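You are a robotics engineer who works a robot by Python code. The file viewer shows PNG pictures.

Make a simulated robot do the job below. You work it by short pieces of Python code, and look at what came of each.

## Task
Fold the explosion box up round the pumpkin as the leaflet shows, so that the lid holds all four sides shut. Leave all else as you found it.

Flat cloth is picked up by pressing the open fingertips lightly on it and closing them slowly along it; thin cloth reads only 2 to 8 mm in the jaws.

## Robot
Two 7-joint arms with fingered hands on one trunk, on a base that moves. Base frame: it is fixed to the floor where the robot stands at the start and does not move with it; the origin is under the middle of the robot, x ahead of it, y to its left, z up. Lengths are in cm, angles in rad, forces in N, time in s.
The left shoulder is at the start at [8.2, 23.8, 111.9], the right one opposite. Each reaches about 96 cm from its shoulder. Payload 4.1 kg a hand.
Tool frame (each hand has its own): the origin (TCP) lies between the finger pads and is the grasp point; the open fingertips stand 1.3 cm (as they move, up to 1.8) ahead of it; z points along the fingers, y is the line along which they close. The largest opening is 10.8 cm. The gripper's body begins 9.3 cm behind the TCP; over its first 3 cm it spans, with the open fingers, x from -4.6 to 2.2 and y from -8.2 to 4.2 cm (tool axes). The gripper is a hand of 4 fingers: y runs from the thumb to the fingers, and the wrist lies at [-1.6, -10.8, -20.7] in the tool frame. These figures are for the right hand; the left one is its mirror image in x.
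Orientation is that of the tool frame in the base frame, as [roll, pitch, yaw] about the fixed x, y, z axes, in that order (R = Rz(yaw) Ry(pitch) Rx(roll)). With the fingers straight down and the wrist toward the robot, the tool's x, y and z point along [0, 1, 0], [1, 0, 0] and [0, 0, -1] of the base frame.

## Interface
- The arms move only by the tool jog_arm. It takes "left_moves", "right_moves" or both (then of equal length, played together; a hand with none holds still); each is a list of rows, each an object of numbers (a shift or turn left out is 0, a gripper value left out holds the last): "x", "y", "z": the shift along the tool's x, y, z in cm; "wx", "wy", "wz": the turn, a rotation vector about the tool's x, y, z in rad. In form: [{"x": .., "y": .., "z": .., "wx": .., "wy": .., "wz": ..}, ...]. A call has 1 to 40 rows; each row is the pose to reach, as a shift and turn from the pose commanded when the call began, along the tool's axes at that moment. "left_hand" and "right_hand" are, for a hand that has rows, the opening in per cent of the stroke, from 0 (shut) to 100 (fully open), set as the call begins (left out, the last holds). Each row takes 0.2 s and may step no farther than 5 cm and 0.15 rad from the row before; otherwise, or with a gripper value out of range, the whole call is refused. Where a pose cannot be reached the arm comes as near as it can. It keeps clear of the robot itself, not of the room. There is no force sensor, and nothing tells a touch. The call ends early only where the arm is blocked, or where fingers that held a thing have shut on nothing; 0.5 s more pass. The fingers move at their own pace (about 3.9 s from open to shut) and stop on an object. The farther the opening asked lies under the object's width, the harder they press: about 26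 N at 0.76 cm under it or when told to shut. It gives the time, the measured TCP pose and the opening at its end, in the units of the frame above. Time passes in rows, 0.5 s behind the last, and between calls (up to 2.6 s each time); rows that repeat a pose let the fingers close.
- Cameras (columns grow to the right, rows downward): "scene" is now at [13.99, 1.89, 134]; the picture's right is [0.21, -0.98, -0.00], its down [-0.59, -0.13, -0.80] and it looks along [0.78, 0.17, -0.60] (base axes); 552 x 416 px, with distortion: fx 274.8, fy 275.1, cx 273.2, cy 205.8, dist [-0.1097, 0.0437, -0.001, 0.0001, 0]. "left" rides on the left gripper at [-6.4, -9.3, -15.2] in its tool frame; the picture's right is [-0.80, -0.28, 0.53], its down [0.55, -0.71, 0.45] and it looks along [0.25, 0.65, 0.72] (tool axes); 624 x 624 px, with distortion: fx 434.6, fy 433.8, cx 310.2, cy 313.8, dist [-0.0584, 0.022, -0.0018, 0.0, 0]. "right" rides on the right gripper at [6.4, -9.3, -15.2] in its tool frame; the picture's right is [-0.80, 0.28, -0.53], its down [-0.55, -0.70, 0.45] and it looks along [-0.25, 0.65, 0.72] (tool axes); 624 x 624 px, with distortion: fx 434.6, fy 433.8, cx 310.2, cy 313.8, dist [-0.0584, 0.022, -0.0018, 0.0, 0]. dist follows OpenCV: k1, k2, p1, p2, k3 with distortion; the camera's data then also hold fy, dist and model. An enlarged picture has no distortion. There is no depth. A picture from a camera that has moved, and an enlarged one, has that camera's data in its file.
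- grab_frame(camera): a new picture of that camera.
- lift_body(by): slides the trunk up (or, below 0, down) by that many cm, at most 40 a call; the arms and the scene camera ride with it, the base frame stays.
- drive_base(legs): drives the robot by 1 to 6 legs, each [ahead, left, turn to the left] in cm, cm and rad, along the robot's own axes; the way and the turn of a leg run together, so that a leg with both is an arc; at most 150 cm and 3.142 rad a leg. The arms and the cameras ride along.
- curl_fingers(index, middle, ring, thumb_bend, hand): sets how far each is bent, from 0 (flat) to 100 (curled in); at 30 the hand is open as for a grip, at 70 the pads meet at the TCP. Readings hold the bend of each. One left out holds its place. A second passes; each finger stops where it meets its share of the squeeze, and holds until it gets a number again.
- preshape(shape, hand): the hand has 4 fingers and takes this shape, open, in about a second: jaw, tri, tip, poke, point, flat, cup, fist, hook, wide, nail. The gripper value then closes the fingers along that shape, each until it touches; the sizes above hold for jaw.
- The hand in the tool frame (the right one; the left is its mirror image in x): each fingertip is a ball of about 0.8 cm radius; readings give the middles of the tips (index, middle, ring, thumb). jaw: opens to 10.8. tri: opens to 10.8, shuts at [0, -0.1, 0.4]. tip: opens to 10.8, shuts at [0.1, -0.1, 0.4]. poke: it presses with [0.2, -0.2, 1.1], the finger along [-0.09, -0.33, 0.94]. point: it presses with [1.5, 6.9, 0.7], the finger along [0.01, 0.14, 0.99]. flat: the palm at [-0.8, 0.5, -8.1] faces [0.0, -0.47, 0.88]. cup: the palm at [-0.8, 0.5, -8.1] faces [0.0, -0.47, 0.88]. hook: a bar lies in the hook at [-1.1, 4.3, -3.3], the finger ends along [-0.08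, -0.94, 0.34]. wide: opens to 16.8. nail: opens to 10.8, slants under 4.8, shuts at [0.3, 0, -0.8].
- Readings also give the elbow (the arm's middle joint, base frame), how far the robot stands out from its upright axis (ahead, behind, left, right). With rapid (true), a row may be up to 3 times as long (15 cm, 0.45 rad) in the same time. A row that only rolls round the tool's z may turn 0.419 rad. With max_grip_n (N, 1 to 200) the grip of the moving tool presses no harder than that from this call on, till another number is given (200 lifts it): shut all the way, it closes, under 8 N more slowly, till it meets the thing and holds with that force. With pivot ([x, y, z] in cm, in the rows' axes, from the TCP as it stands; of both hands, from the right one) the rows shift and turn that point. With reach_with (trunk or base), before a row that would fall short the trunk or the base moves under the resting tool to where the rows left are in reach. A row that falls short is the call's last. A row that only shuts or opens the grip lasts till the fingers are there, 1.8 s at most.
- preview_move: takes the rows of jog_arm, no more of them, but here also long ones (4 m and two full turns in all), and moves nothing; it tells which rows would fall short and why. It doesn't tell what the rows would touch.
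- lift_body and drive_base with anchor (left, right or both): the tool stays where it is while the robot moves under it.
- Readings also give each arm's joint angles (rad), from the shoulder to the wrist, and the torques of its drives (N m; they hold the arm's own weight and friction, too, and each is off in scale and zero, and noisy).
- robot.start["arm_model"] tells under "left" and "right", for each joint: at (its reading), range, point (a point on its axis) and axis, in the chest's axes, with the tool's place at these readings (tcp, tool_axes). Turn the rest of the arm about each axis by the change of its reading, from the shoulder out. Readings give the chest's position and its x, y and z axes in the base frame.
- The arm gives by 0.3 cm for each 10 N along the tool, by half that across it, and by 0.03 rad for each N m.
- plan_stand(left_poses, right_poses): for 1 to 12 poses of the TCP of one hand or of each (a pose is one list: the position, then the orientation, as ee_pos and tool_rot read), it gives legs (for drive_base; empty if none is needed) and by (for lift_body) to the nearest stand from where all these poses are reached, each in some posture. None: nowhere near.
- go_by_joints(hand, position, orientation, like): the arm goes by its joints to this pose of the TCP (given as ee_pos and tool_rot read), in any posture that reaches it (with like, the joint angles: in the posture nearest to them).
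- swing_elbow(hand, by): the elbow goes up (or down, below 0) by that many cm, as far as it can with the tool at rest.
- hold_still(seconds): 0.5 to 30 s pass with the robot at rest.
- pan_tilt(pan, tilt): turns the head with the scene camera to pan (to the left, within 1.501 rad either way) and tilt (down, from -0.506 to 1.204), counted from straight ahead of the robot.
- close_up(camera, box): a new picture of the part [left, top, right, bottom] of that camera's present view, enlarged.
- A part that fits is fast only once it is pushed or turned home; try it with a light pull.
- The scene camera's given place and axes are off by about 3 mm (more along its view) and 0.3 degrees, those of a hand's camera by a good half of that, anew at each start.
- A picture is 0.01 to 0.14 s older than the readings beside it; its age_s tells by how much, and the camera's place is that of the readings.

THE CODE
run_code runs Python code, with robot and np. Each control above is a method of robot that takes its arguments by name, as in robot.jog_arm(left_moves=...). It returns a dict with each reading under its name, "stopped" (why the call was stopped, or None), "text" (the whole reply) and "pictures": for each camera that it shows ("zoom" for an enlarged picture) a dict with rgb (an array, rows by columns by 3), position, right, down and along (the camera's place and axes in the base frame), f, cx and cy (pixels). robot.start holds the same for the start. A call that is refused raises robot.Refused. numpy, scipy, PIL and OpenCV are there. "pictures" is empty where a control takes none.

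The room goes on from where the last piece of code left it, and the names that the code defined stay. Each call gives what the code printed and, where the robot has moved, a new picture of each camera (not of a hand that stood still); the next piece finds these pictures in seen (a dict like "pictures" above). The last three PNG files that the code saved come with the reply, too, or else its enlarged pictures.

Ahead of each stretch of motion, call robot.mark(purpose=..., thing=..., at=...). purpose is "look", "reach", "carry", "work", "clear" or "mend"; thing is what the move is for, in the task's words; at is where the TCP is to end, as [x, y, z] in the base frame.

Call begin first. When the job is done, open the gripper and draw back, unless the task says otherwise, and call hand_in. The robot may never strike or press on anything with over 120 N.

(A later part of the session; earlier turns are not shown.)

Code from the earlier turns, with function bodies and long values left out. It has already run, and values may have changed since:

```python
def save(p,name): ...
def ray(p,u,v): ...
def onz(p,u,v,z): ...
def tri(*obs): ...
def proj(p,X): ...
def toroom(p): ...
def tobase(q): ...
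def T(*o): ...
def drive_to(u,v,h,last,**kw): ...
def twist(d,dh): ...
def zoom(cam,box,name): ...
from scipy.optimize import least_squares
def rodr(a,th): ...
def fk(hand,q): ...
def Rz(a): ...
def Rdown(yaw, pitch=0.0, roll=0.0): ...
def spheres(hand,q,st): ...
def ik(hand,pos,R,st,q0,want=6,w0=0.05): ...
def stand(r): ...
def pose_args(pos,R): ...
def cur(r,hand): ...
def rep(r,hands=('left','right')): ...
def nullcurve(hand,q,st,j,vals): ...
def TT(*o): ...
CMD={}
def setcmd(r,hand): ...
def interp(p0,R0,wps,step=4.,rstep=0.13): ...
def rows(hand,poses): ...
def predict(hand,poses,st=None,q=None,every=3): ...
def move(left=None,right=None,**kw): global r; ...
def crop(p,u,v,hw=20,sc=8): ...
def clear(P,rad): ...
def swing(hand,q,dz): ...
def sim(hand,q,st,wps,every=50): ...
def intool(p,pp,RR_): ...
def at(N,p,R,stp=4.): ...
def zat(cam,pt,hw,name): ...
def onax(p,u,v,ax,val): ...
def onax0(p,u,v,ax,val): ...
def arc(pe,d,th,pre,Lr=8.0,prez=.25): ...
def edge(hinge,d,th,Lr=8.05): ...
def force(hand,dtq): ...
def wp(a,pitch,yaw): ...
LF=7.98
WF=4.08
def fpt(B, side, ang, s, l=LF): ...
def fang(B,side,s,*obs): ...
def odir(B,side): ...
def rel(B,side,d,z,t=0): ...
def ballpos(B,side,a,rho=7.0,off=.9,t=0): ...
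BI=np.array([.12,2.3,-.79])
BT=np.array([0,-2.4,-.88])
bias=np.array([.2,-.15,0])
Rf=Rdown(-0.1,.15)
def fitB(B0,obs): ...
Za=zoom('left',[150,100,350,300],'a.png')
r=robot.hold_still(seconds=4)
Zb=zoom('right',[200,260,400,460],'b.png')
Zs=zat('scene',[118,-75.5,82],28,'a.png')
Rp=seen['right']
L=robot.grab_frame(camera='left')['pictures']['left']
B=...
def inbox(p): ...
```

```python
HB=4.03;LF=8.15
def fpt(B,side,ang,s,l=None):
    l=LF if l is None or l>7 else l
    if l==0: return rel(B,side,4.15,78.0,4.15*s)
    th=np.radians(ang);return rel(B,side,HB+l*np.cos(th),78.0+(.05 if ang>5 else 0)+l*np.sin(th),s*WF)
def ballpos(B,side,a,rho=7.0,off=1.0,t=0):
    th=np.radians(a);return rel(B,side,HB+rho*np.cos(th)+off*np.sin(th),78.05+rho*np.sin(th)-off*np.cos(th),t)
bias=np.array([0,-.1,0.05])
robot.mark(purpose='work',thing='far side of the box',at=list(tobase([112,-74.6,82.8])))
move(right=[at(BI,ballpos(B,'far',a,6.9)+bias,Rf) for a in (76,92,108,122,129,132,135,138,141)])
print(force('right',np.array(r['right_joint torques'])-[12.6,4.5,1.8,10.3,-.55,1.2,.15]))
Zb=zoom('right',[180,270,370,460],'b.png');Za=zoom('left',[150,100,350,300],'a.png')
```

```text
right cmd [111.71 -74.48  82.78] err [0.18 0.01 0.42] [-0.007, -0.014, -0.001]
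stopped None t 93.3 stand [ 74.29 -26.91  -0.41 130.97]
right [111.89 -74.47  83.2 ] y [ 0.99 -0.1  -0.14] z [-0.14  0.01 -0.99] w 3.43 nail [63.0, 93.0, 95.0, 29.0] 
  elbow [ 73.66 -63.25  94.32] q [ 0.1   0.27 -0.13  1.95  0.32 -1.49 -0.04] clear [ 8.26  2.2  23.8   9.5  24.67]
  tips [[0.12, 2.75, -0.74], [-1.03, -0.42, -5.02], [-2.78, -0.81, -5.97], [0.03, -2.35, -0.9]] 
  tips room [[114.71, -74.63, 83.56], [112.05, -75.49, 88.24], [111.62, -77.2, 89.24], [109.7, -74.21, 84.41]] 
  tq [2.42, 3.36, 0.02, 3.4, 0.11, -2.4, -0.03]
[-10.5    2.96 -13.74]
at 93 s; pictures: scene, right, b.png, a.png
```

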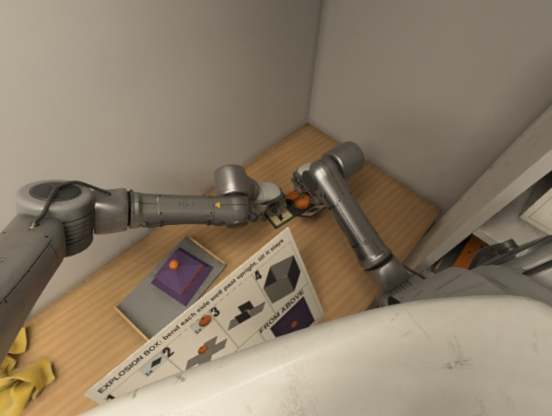

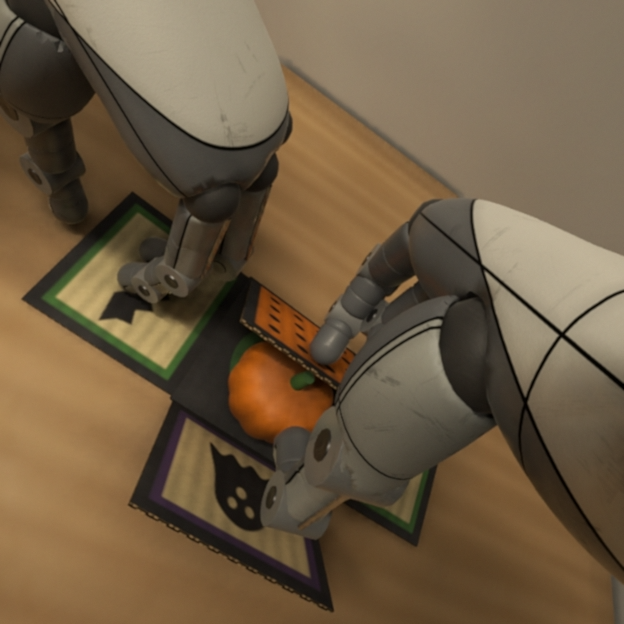

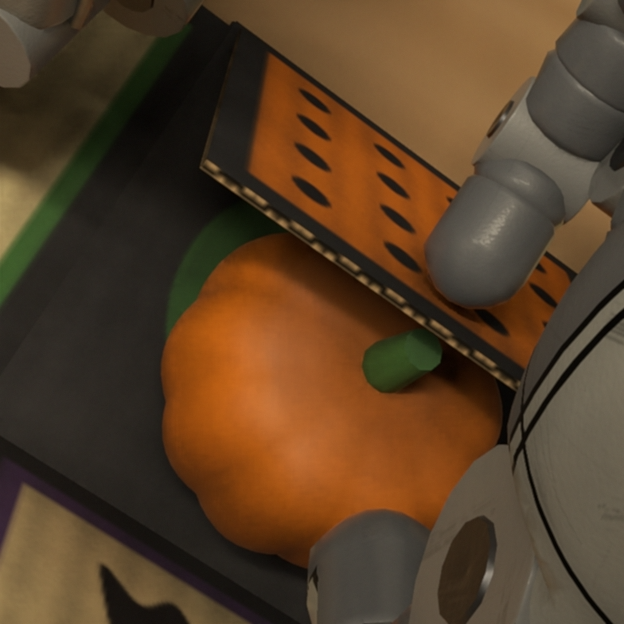

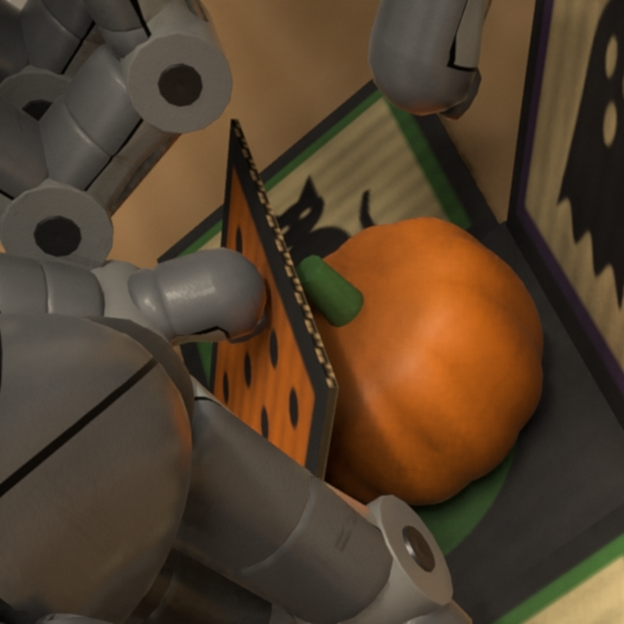

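```python
print(fang(B,'far',1,(Zb,201,165)),fang(B,'far',-1,(Za,234,119)),fang(B,'far',1,(Za,334,386)),'stem',inbox(T((Zb,423,350),(Za,311,269))[0]),'pump',inbox(T((Zb,332,402),(Za,410,362))[0]))
robot.mark(purpose='clear',thing='far side of the box',at=list(tobase([120,-75.5,88])))
move(right=[at(BI,ballpos(B,'far',a)+bias,Rf) for a in (130,118,104,90,78,68)]+[at(BI,rel(B,'far',8,88)+bias,Rf)])
Zb=zoom('right',[140,320,380,560],'b.png');Zs=zat('scene',[116.5,-75.5,82],30,'a.png')
```

```text
(np.float64(134.7), array([-7.7, -5.9])) (np.float64(134.4), array([  1.1, -21.9])) (np.float64(-226.6), array([ -0.6, -18. ])) stem [-1.38 -0.25  4.61] pump [-1.5  -0.31  1.74]
right cmd [120.33 -75.66  87.61] err [-0.29  0.41 -0.11] [-0.005, -0.003, 0.001]
stopped None t 95.4 stand [ 74.29 -27.01  -0.41 130.89]
right [120.04 -75.24  87.5 ] y [ 0.98 -0.1  -0.15] z [-0.15  0.01 -0.99] w 3.13 nail [65.0, 93.0, 95.0, 29.0] 
  elbow [ 82.4  -65.83  97.17] q [ 0.33  0.26 -0.14  1.79  0.34 -1.55  0.01] clear [ 8.95  1.14 15.5  11.97 23.65]
  tips [[0.09, 2.42, -0.68], [-1.03, -0.42, -5.02], [-2.78, -0.81, -5.97], [0.03, -2.35, -0.9]] 
  tips room [[122.53, -75.4, 87.82], [120.26, -76.28, 92.53], [119.84, -77.99, 93.54], [117.86, -74.99, 88.73]] 
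  tq [18.47, 4.53, 2.71, 9.54, -0.57, 0.96, 0.13]
at 95 s; pictures: scene, right, b.png, a.png
```

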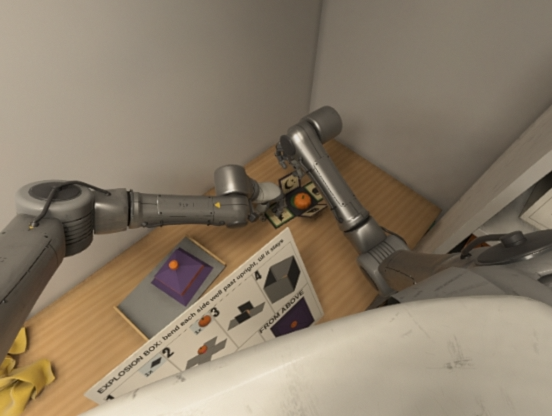

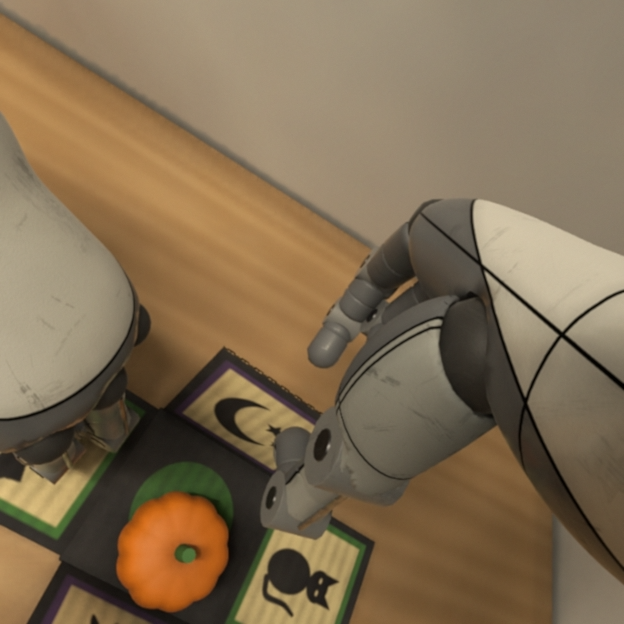

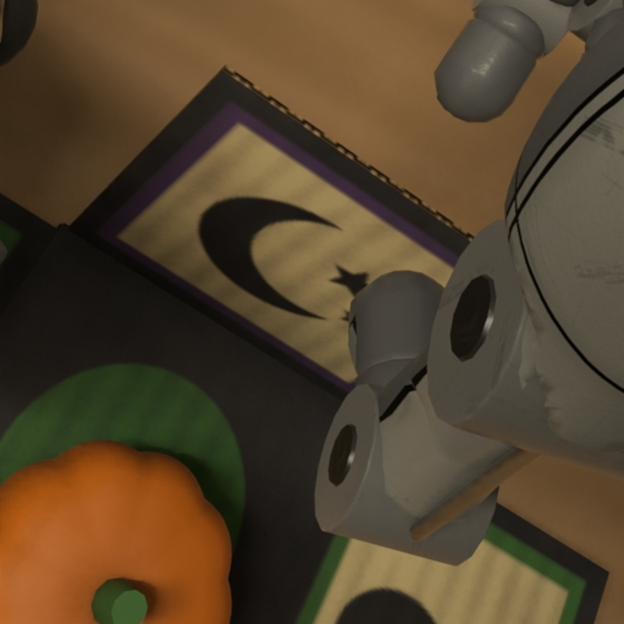

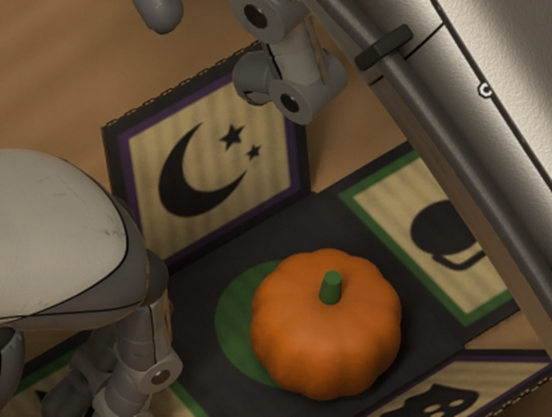

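```python
Rp=seen['right'];L=robot.grab_frame(camera='left')['pictures']['left']
B=fitB(B,[(L,430,380,'left',1,LF),(L,277,117,'right',-1,LF),(Zb,608,572,'right',1,LF),(Rp,58,555,'left',1,0),(Zb,64,223,'left',-1,0)])
print(fang(B,'far',1,(Zb,224,68),(Zs,102,128)),inbox(T((Zb,224,68),(Zs,102,128))[0]),'stem',inbox(toroom(onz(Zb,129,607,82.6))))
print(inbox(toroom(onz(Zb,64,223,78.03))),inbox(toroom(onz(Zs,317,195,78.03))))
```

```text
B [114.88, -74.811, -0.151] [-1.4  2.7  3.4 -2.2 -5.8 -3.   5.9 -0.4  1.   4.7]
(np.float64(76.0), array([-0.2,  1.8, -0.1, -5.3])) [6.16 4.01 7.53] stem [-1.67 -0.01  4.6 ]
[4.23 4.23 0.03] [ 3.95 -4.26  0.03]
at 95 s; pictures: none, as the robot has not moved
```

```python
B=(114.83,-74.7,-0.14);bias=np.array([0.12,-.15,0.05])
YW=-0.2
w=[at(BT,rel(B,'near',10.9,88)+bias,Rdown(YW,-.05)),at(BT,rel(B,'near',10.9,82.7)+bias,Rdown(YW,-.1),2.7)]
w+=[at(BT,ballpos(B,'near',a,6.9)+bias,Rdown(YW,p_)) for a,p_ in ((51,-.1),(63,-.14),(76,-.2),(88,-.27),(98,-.34),(106,-.4),(113,-.45),(119,-.49),(124,-.52),(128,-.54),(131,-.55),(134,-.55),(136,-.55))]
predict('right',interp(*CMD['right'],w),every=3)
print(robot.preview_move(right_moves=rows('right',interp(*CMD['right'],w)))['text'])
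```

```text
2 [109.99 -74.27  87.37] err 0.01 el [ 70.8  -61.63  93.84] q [ 0.02  0.25 -0.09  2.12  0.29 -1.46  0.01] cl [ 8.33  3.46 26.94  8.84]
5 [106.58 -73.82  82.11] err 0.01 el [ 64.71 -57.18  93.41] q [-0.16  0.2  -0.08  2.1   0.26 -1.18 -0.08] cl [ 7.69  5.16 31.35  8.41]
8 [110.82 -74.42  84.17] err 0.01 el [ 67.32 -57.54  93.14] q [-0.1   0.18 -0.07  2.07  0.26 -1.11 -0.08] cl [ 7.15  5.58 28.03  8.14]
11 [114.39 -74.93  85.13] err 0.0 el [ 67.65 -56.3   92.94] q [-0.11  0.15 -0.06  2.02  0.28 -0.87 -0.14] cl [ 6.49  6.42 26.16  7.94]
14 [116.43 -75.21  84.81] err 0.0 el [ 67.81 -55.79  92.86] q [-0.11  0.14 -0.06  1.95  0.32 -0.68 -0.2 ] cl [ 5.79  6.66 25.02  7.86]
17 [117.45 -75.35  84.26] err 0.01 el [ 68.32 -55.82  92.83] q [-0.1   0.13 -0.07  1.91  0.34 -0.63 -0.22] cl [ 5.46  6.97 24.22  7.83]
18 [117.64 -75.38  84.12] err 0.01 el [ 68.5  -55.84  92.82] q [-0.09  0.13 -0.07  1.9   0.34 -0.62 -0.22] cl [ 5.4   7.03 24.02  7.82]
every row is in reach
right fingertips at the last pose, as now bent (base frame): [[140.8, 7.9, 85.9], [136.9, 5.0, 88.2], [136.9, 3.1, 88.7], [137.0, 6.1, 83.6]]
at 95 s; pictures: scene
```

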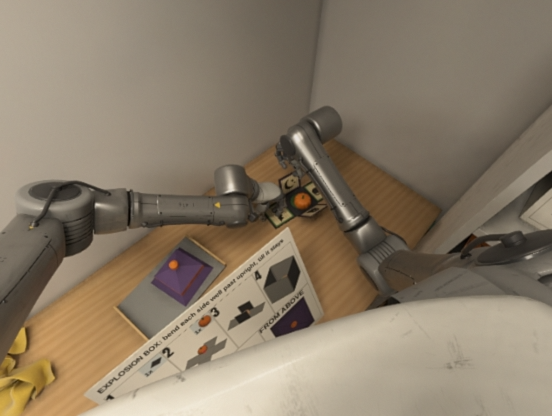

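```python
robot.mark(purpose='work',thing='near side of the box',at=list(tobase(w[-1][0])))
move(right=w)
print(force('right',np.array(r['right_joint torques'])-[8.6,3.8,1.8,11,-.6,1.7,.15]))
Zb=zoom('right',[150,300,390,540],'b.png');Za=zoom('left',[150,100,370,320],'a.png')
```

```text
right cmd [117.64 -75.38  84.12] err [-0.11  0.19 -0.13] [0.001, 0.002, 0.004]
stopped None t 99.6 stand [ 74.21 -27.13  -0.41 130.95]
right [117.54 -75.19  83.99] y [ 0.84 -0.17  0.52] z [ 0.51 -0.1  -0.85] w 3.25 nail [65.0, 93.0, 95.0, 29.0] 
  elbow [ 66.89 -58.49  93.33] q [-0.1   0.22 -0.15  1.89  0.26 -0.56 -0.06] clear [ 6.23  5.18 24.34  8.39 25.56]
  tips [[0.09, 2.42, -0.68], [-1.03, -0.42, -5.02], [-2.78, -0.81, -5.97], [-0.18, -2.5, -0.87]] 
  tips room [[119.23, -75.43, 85.83], [114.42, -75.62, 88.06], [113.27, -77.18, 88.66], [114.96, -74.86, 83.43]] 
  tq [9.28, 3.01, 1.05, 11.08, -0.64, 1.75, 0.2]
[ 1.32  0.34 -0.25]
at 100 s; pictures: scene, right, b.png, a.png
```

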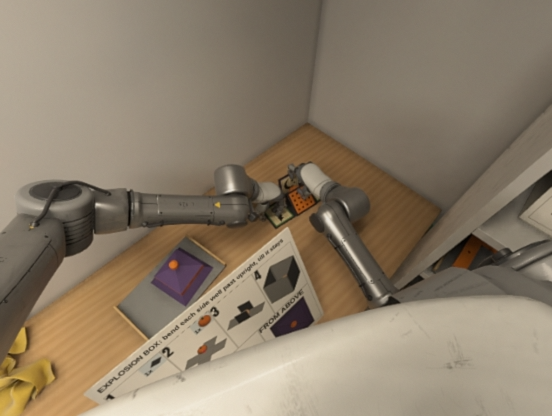

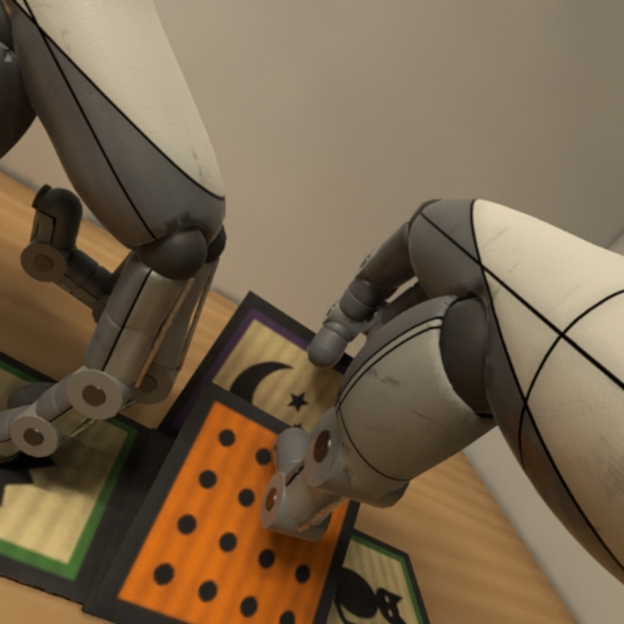

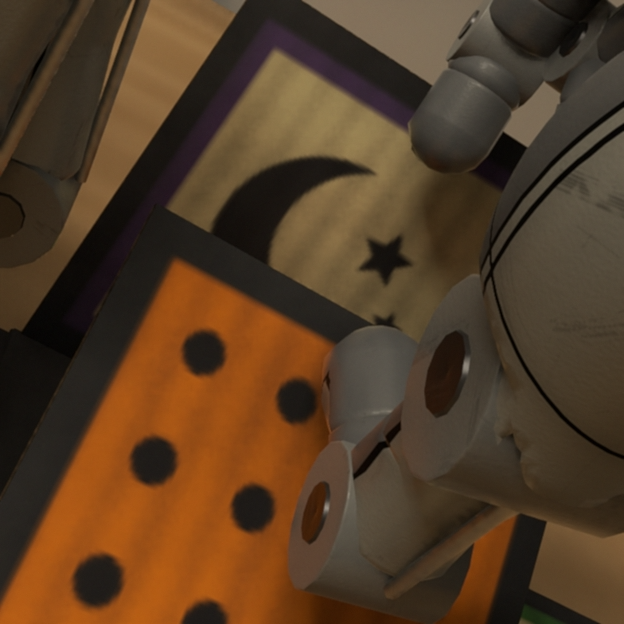

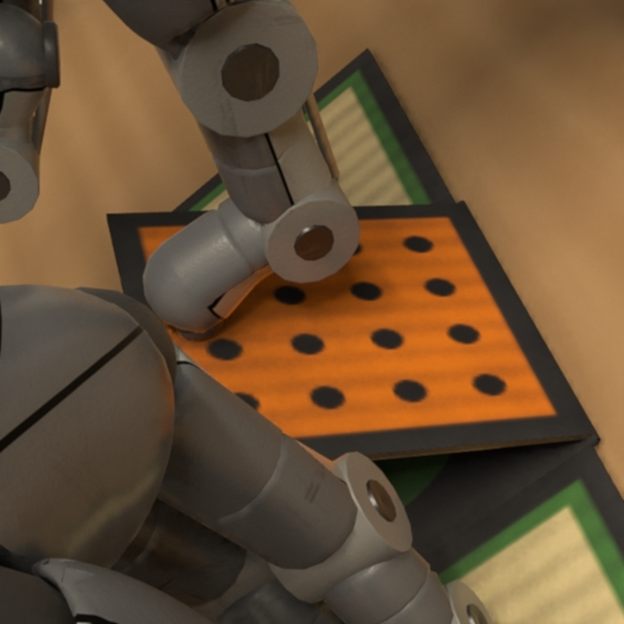

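```python
print(fang(B,'near',-1,(Zb,161,206)),fang(B,'near',1,(Za,107,214)))
move(right=[at(BT,ballpos(B,'near',a,6.8)+bias,Rdown(YW,-.55)) for a in (138,139.5,141)])
print(force('right',np.array(r['right_joint torques'])-[8.6,3.8,1.8,11,-.6,1.7,.15]))
Zb=zoom('right',[150,280,390,520],'b.png');Za=zoom('left',[150,100,370,320],'a.png');Zs=zat('scene',[116.5,-75.5,82],25,'c.png')
```

```text
(np.float64(141.7), array([-12.1, -17.1])) (np.float64(136.8), array([-19.3,   0.9]))
right cmd [118.03 -75.44  83.66] err [-0.33  0.17  0.08] [0.001, 0.001, 0.003]
stopped None t 100.5 stand [ 74.19 -27.1   -0.41 130.95]
right [117.69 -75.26  83.74] y [ 0.84 -0.17  0.52] z [ 0.51 -0.1  -0.85] w 3.17 nail [65.0, 93.0, 95.0, 29.0] 
  elbow [ 66.7  -58.61  93.27] q [-0.1   0.21 -0.15  1.88  0.27 -0.55 -0.07] clear [ 6.17  5.21 24.08  8.37 25.44]
  tips [[0.09, 2.42, -0.68], [-1.03, -0.42, -5.02], [-2.78, -0.81, -5.97], [-0.04, -2.45, -0.95]] 
  tips room [[119.39, -75.51, 85.58], [114.57, -75.69, 87.8], [113.42, -77.25, 88.41], [115.15, -74.79, 83.27]] 
  tq [9.99, 3.15, 1.22, 10.44, -0.61, 1.57, 0.13]
[ 3.57 -0.83 -2.19]
at 101 s; pictures: scene, right, b.png, a.png, c.png
```

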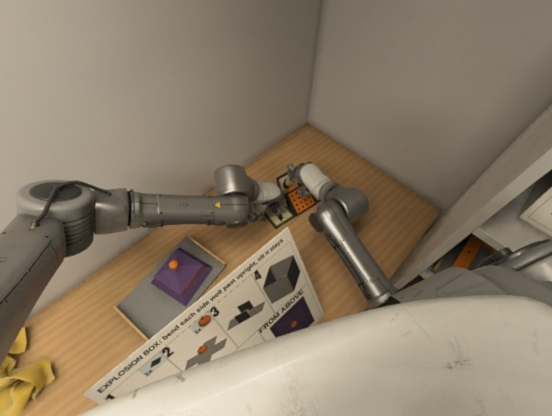

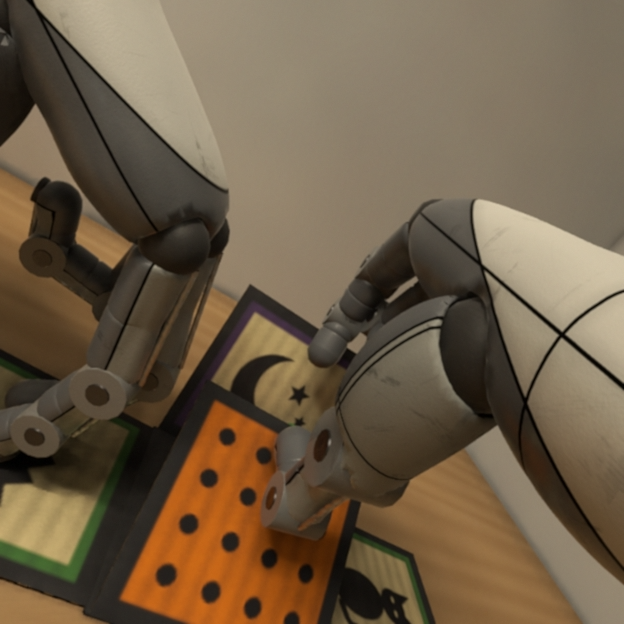

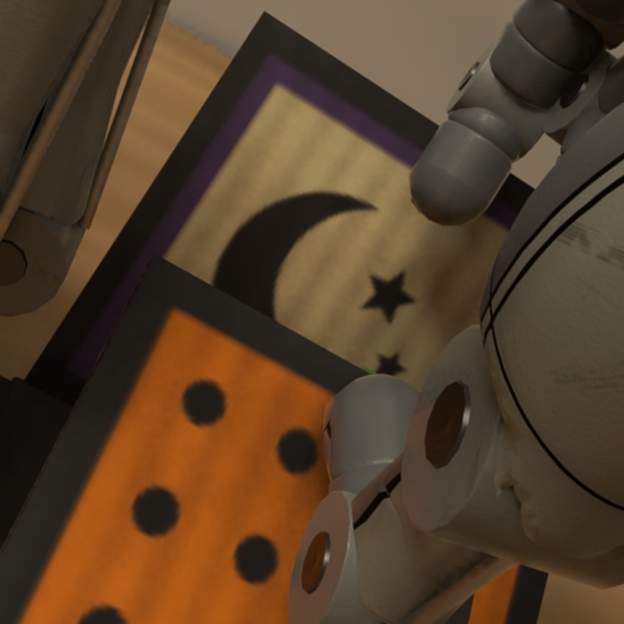

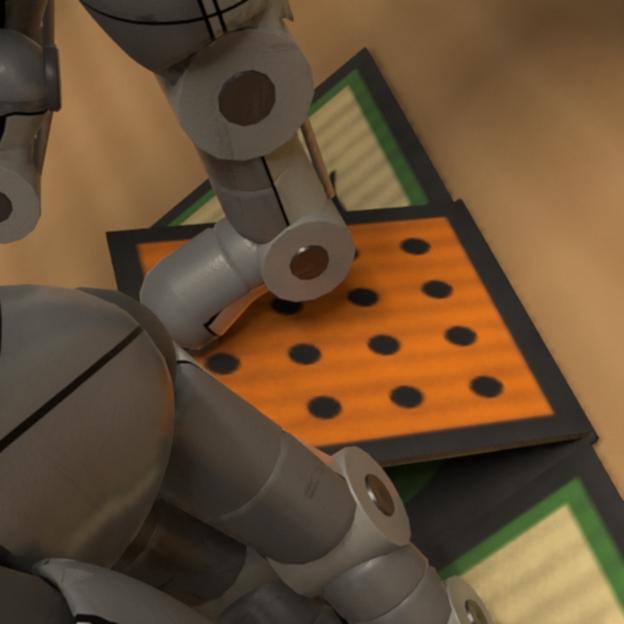

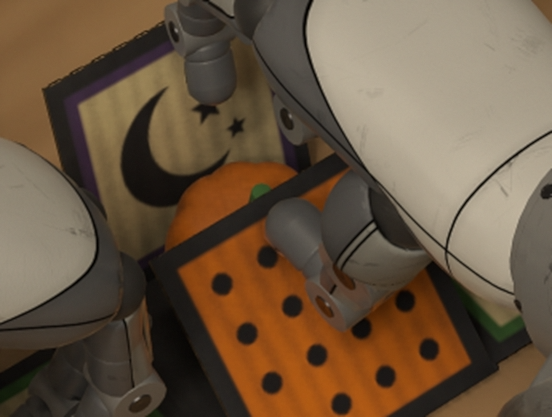

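```python
print(fang(B,'near',1,(Za,106,232)))
robot.mark(purpose='clear',thing='near side of the box',at=list(tobase([110,-74.3,88])))
w=[at(BT,ballpos(B,'near',a,6.9)+bias,Rdown(YW,p_)) for a,p_ in ((132,-.54),(120,-.48),(106,-.38),(92,-.27),(80,-.17),(73,-.1))]+[at(BT,rel(B,'near',7.2,88.2)+bias,Rdown(YW,-.02))]
move(right=w)
robot.mark(purpose='work',thing='pumpkin, slid back to the middle by the far side',at=list(tobase([114,-74.9,84])))
Rf=Rdown(-.22,.15)
w=[at(BI,rel(B,'far',7.9,88)+bias,Rf),at(BI,rel(B,'far',7.7,84.6)+bias,Rf,2)]+[at(BI,ballpos(B,'far',a,6.9)+bias,Rf) for a in (80,92,102,110,116,120,121.5,121.5,112,98,85,73)]+[at(BI,rel(B,'far',7.6,88.3)+bias,Rf)]
predict('right',interp(*CMD['right'],w),every=4)
move(right=w)
Zs=zat('scene',[115,-75.5,82],32,'a.png');Za=zoom('left',[150,10,450,310],'b.png')
```

```text
(np.float64(140.2), array([-18.1,   2.1]))
right cmd [110.19 -74.33  87.42] err [-0.26  0.08 -0.15] [0.0, -0.008, -0.001]
stopped None t 103.0 stand [ 74.15 -26.93  -0.41 130.85]
right [109.93 -74.25  87.27] y [ 0.98 -0.2   0.03] z [ 0.03 -0.   -1.  ] w 3.23 nail [65.0, 93.0, 95.0, 29.0] 
  elbow [ 68.56 -64.54  94.95] q [-0.01  0.35 -0.17  2.15  0.29 -1.38  0.14] clear [ 7.98  1.1  27.55  9.76 25.92]
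  tips [[0.09, 2.42, -0.68], [-1.03, -0.42, -5.02], [-2.78, -0.81, -5.97], [-0.05, -2.5, -0.9]] 
  tips room [[112.3, -74.64, 88.02], [109.18, -75.16, 92.27], [108.42, -76.79, 93.21], [107.45, -73.79, 88.1]] 
  tq [10.08, 5.45, 2.8, 10.76, -0.7, 1.16, 0.23]
3 [120.31 -75.53  85.91] err 0.01 el [ 81.29 -67.38  97.35] q [ 0.33  0.32 -0.23  1.75  0.32 -1.48  0.19] cl [ 9.35 -0.63 15.2  12.35]
7 [116.13 -74.94  84.62] err 0.01 el [ 77.17 -66.6   96.06] q [ 0.22  0.33 -0.23  1.85  0.31 -1.48  0.19] cl [ 8.74 -1.1  19.38 11.06]
11 [113.85 -74.62  84.07] err 0.01 el [ 74.92 -66.12  95.55] q [ 0.16  0.34 -0.22  1.91  0.3  -1.48  0.18] cl [ 8.47 -0.62 21.66 10.55]
15 [118.16 -75.23  84.45] err 0.01 el [ 79.   -66.82  96.51] q [ 0.27  0.32 -0.23  1.79  0.31 -1.46  0.19] cl [ 8.97 -1.13 17.36 11.51]
17 [120.11 -75.51  87.91] err 0.01 el [ 81.6  -67.79  97.64] q [ 0.34  0.32 -0.22  1.79  0.33 -1.53  0.2 ] cl [ 9.52 -0.75 15.4  12.64]
right cmd [120.11 -75.51  87.91] err [-6.89  1.02 -0.71] [-0.021, -0.11, 0.012]
STOPPED stopped in row 3 (right hand): the arm was blocked; the commanded pose is now the measured one
stopped stopped in row 3 (right hand): the arm was blocked; the commanded pose is now the measured one t 104.0 stand [ 74.34 -26.8   -0.41 130.92]
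right [113.23 -74.49  87.2 ] y [ 0.98 -0.21 -0.04] z [-0.04  0.01 -1.  ] w 3.23 nail [65.0, 93.0, 95.0, 29.0] 
  elbow [ 72.54 -65.48  95.24] q [ 0.1   0.35 -0.19  2.04  0.3  -1.44  0.17] clear [ 8.09 -0.11 23.46 10.29 25.51]
  tips [[0.09, 2.42, -0.68], [-1.03, -0.42, -5.02], [-2.78, -0.81, -5.97], [-0.05, -2.5, -0.9]] 
  tips room [[115.64, -74.91, 87.79], [112.79, -75.47, 92.23], [112.08, -77.11, 93.19], [110.81, -74.03, 88.2]] 
  tq [14.54, 6.92, 2.53, 9.77, -0.87, 1.25, 0.16]
at 104 s; pictures: scene, right, a.png, b.png
```

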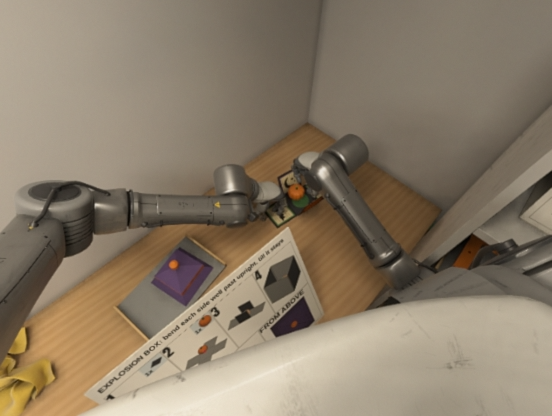

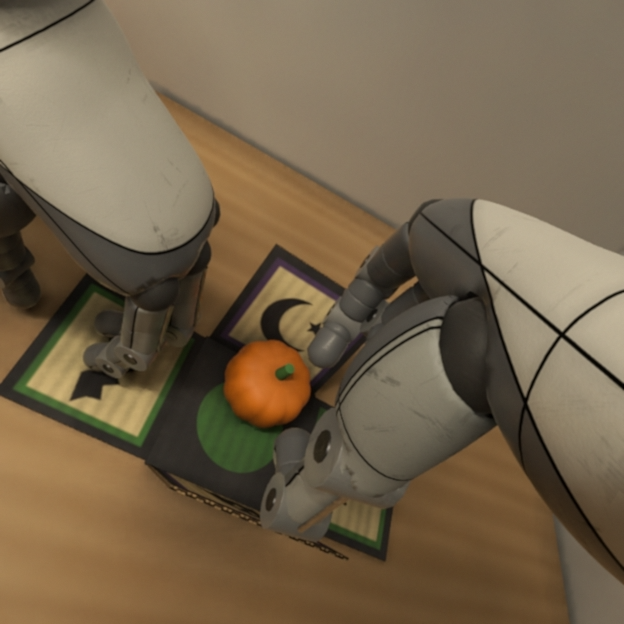

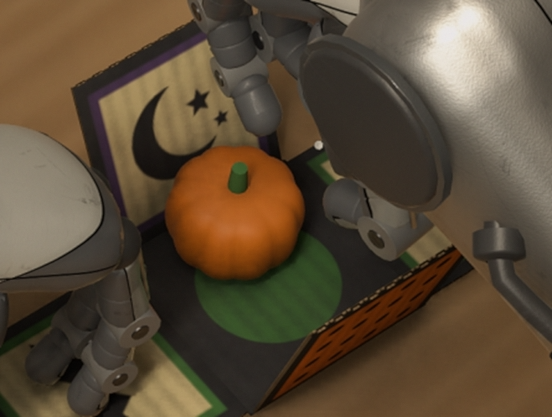

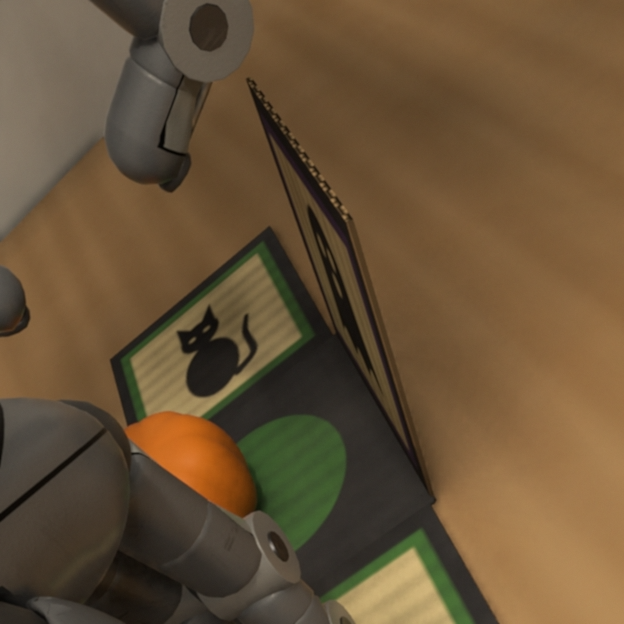

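```python
robot.mark(purpose='mend',thing='right elbow, away from the shelf',at=r['right_ee_pos'])
r=robot.swing_elbow(hand='right',by=-4);rep(r,['right']);setcmd(r,'right')
def minclear(hand,poses):
    import io,contextlib
    st=stand(r);q=np.array(r[hand+'_joint angles']);m=np.full(5,99.)
    for p in poses:
        with contextlib.redirect_stdout(io.StringIO()): q=predict(hand,[p],st,q)
        P,rad,_,_,_=spheres(hand,q,st);m=np.minimum(m,clear(P,rad).min(axis=1))
    return m
_move=move
def move(left=None,right=None,lim=2.0,**kw):
    for h_,w_ in (('left',left),('right',right)):
        if w_ is not None:
            m=minclear(h_,interp(*CMD[h_],w_));print(h_,'min clear',m)
            assert m[[0,1,2,4]].min()>lim,'too near'
    return _move(left,right,**kw)
print(fang(B,'near',-1,(Za,348,221)),fang(B,'near',1,(Za,247,80),(seen['right'],347,558)),fang(B,'far',1,(Zs,71,88),(seen['right'],276,244)),'stem',inbox(T((Zs,239,170),(seen['right'],290,369))[0]))
print(minclear('right',interp(*CMD['right'],w)))
```

```text
stopped None t 105.0 stand [ 74.43 -27.17  -0.41 130.92]
right [113.36 -74.65  87.19] y [ 0.98 -0.2  -0.04] z [-0.04  0.01 -1.  ] w 3.23 nail [65.0, 93.0, 95.0, 29.0] 
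  elbow [ 76.03 -59.54  93.78] q [ 0.12  0.15 -0.04  2.03  0.21 -1.52 -0.04] clear [ 6.73  5.66 23.44  8.71 25.2 ]
  tips [[0.09, 2.42, -0.68], [-1.03, -0.42, -5.02], [-2.78, -0.81, -5.97], [-0.05, -2.5, -0.9]] 
  tips room [[115.77, -75.06, 87.78], [112.92, -75.64, 92.22], [112.21, -77.28, 93.17], [110.94, -74.2, 88.18]] 
  tq [13.04, 3.66, 0.37, 10.1, -0.67, 1.03, 0.15]
(np.float64(74.4), array([0.5, 1. ])) (np.float64(74.2), array([-0.8, -7.1, -8.1, -6.8])) (np.float64(69.7), array([-5.7,  8.6, -8.2, -2.8])) stem [ 2.52 -0.77  4.31]
[ 5.59  4.64 15.11  9.08 24.02]
at 105 s; pictures: scene
```

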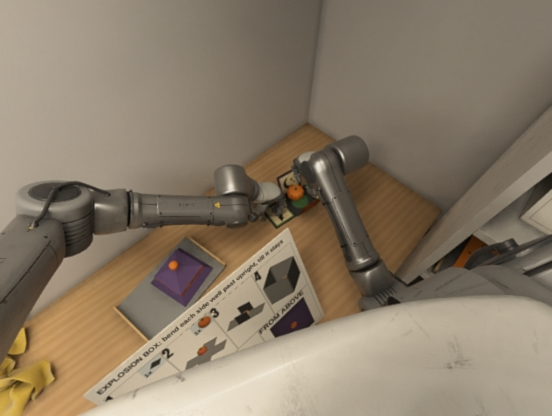

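```python
Zs=zat('scene',[115,-75,81],36,'a.png');Za=zoom('left',[160,20,460,400],'b.png');Zb=zoom('right',[60,230,410,580],'c.png')
```

```text
at 105 s; pictures: a.png, b.png, c.png
```

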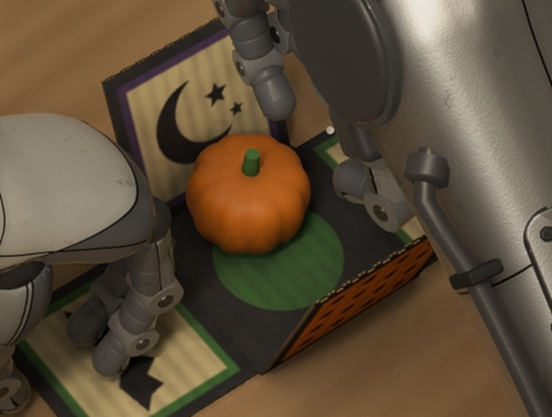

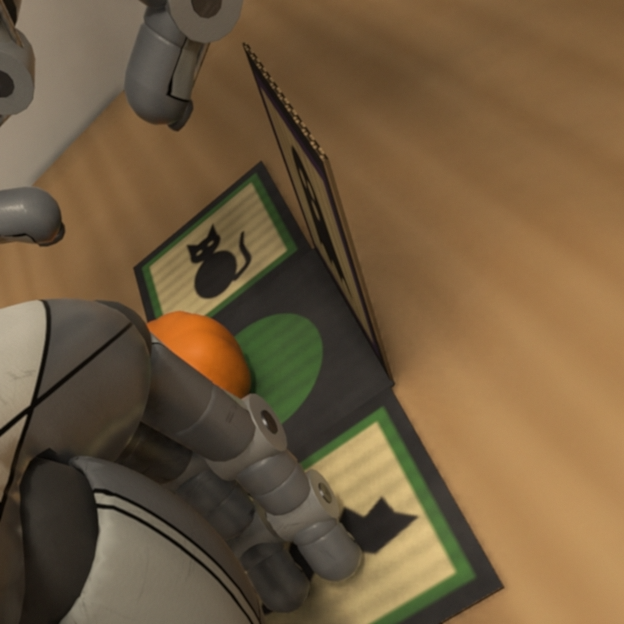

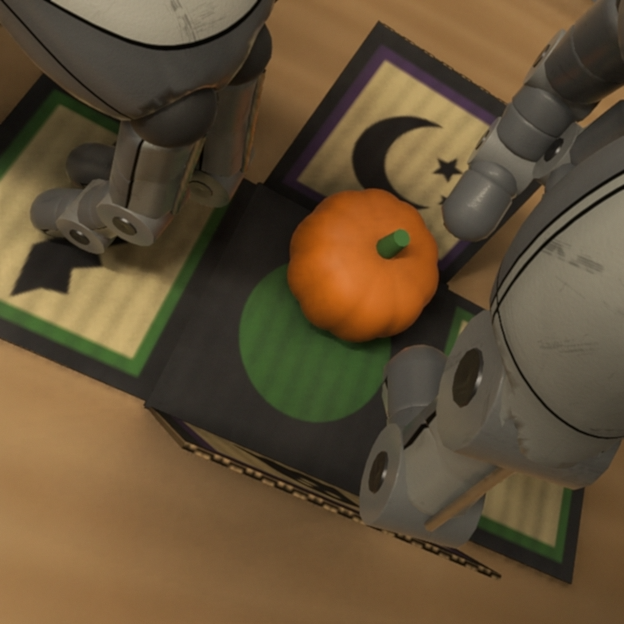

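```python
def fitall(B0,ang0,obs,free):
    cams=list({id(o[0]):o[0] for o in obs}.values());ci={id(c):i for i,c in enumerate(cams)}
    def f(x):
        b=x[:3];an=dict(ang0);an.update(zip(free,x[3:3+len(free)]));off=x[3+len(free):].reshape(-1,3);e=[]
        for p,u,v,sd,s_,l in obs:
            X=tobase(fpt(b,sd,an[sd],s_,l)+off[ci[id(p)]]);e+=list((proj(p,X)[0]-[u,v])/p['f']*np.linalg.norm(X-p['position'])/.06)
        return np.r_[e,off.ravel()/.2]
    s=least_squares(f,np.r_[B0,[ang0[k] for k in free],np.zeros(3*len(cams))])
    print('B',s.x[:3].round(3).tolist(),dict(zip(free,s.x[3:3+len(free)].round(1).tolist())),'off',s.x[3+len(free):],'res',(s.fun[:2*len(obs)]*.06))
    return tuple(s.x[:3]),dict(ang0,**dict(zip(free,s.x[3:3+len(free)])))
obs=[(Za,504,587,'left',1,8),(Za,262,161,'right',-1,8),(Za,134,268,'right',1,8),(Za,394,384,'left',1,0),(Za,326,159,'near',-1,8),(Za,244,44,'near',1,8),
(Zb,144,404,'left',1,0),(Zb,243,179,'left',-1,0),(Zb,570,584,'right',-1,8),(Zb,186,446,'near',-1,8),(Zb,500,575,'near',1,8),(Zb,378,22,'far',1,8),
(Zs,102,82,'far',1,8),(Zs,316,303,'near',-1,8),(Zs,263,374,'left',1,0)]
B,ANG=fitall(B,dict(left=0,right=0,near=78,far=76),obs,['near','far'])
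print(inbox(T((Za,326,159),(Zb,186,446),(Zs,316,303))[0]),inbox(T((Za,244,44),(Zb,500,575))[0]),inbox(T((Za,394,384),(Zb,144,404))[0]),inbox(T((Zb,378,22),(Zs,102,82))[0]))
print('stem',inbox(toroom(onz(Zb,402,238,82.6))),'dot',inbox(toroom(onz(Zb,315,341,78.03))))
```

```text
B [114.763, -74.93, -0.135] {'near': 73.9, 'far': 68.0} off [ 0.1  -0.09 -0.01 -0.07  0.12  0.33 -0.03 -0.02  0.12] res [ 0.05 -0.05  0.05  0.14  0.09  0.13 -0.05  0.01 -0.05 -0.07 -0.08 -0.14
 -0.04  0.03  0.44  0.21 -0.08 -0.06 -0.18 -0.07  0.03  0.04 -0.13 -0.14
  0.06  0.03 -0.04 -0.02 -0.03 -0.  ]
[-6.23  3.91  7.71] [-6.21 -4.31  7.67] [-4.12  4.2   0.1 ] [7.26 3.96 7.55]
stem [ 2.51 -0.26  4.6 ] dot [-0.09 -0.08  0.03]
at 105 s; pictures: none, as the robot has not moved
```

```python
robot.mark(purpose='work',thing='pumpkin, slid back to the middle by the far side',at=list(tobase([114,-74.9,84])))
Rf=Rdown(-.14,.15)
w=[at(BI,rel(B,'far',8.9,88)+bias,Rf),at(BI,rel(B,'far',8.8,84.1)+bias,Rf,2)]+[at(BI,ballpos(B,'far',a,6.9)+bias,Rf) for a in (70,80,90,99,107,113,118,120.5,121.5,121.5,112,98,85,72)]+[at(BI,rel(B,'far',7.9,88.5)+bias,Rf)]
move(right=w)
Zs=zat('scene',[115,-75,81],36,'a.png');Za=zoom('left',[160,20,460,400],'b.png');Zb=zoom('right',[40,290,374,624],'c.png')
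```

```text
right min clear [ 6.52  3.62 14.1   9.31 23.06]
right cmd [120.33 -75.93  88.11] err [-0.15  0.19  0.03] [-0.005, 0.001, -0.001]
stopped None t 110.4 stand [ 74.47 -27.14  -0.41 130.88]
right [120.17 -75.75  88.14] y [ 0.98 -0.14 -0.15] z [-0.15  0.02 -0.99] w 3.24 nail [65.0, 93.0, 95.0, 29.0] 
  elbow [ 83.12 -64.74  96.9 ] q [ 0.34  0.23 -0.11  1.8   0.29 -1.58  0.02] clear [ 8.52  2.24 15.39 11.84 23.43]
  tips [[0.09, 2.42, -0.68], [-1.03, -0.42, -5.02], [-2.78, -0.81, -5.97], [-0.05, -2.5, -0.9]] 
  tips room [[122.66, -76.0, 88.45], [120.37, -76.79, 93.17], [119.88, -78.48, 94.18], [117.85, -75.46, 89.41]] 
  tq [18.49, 3.29, 1.3, 9.96, -0.74, 0.83, 0.16]
at 110 s; pictures: scene, right, a.png, b.png, c.png
```

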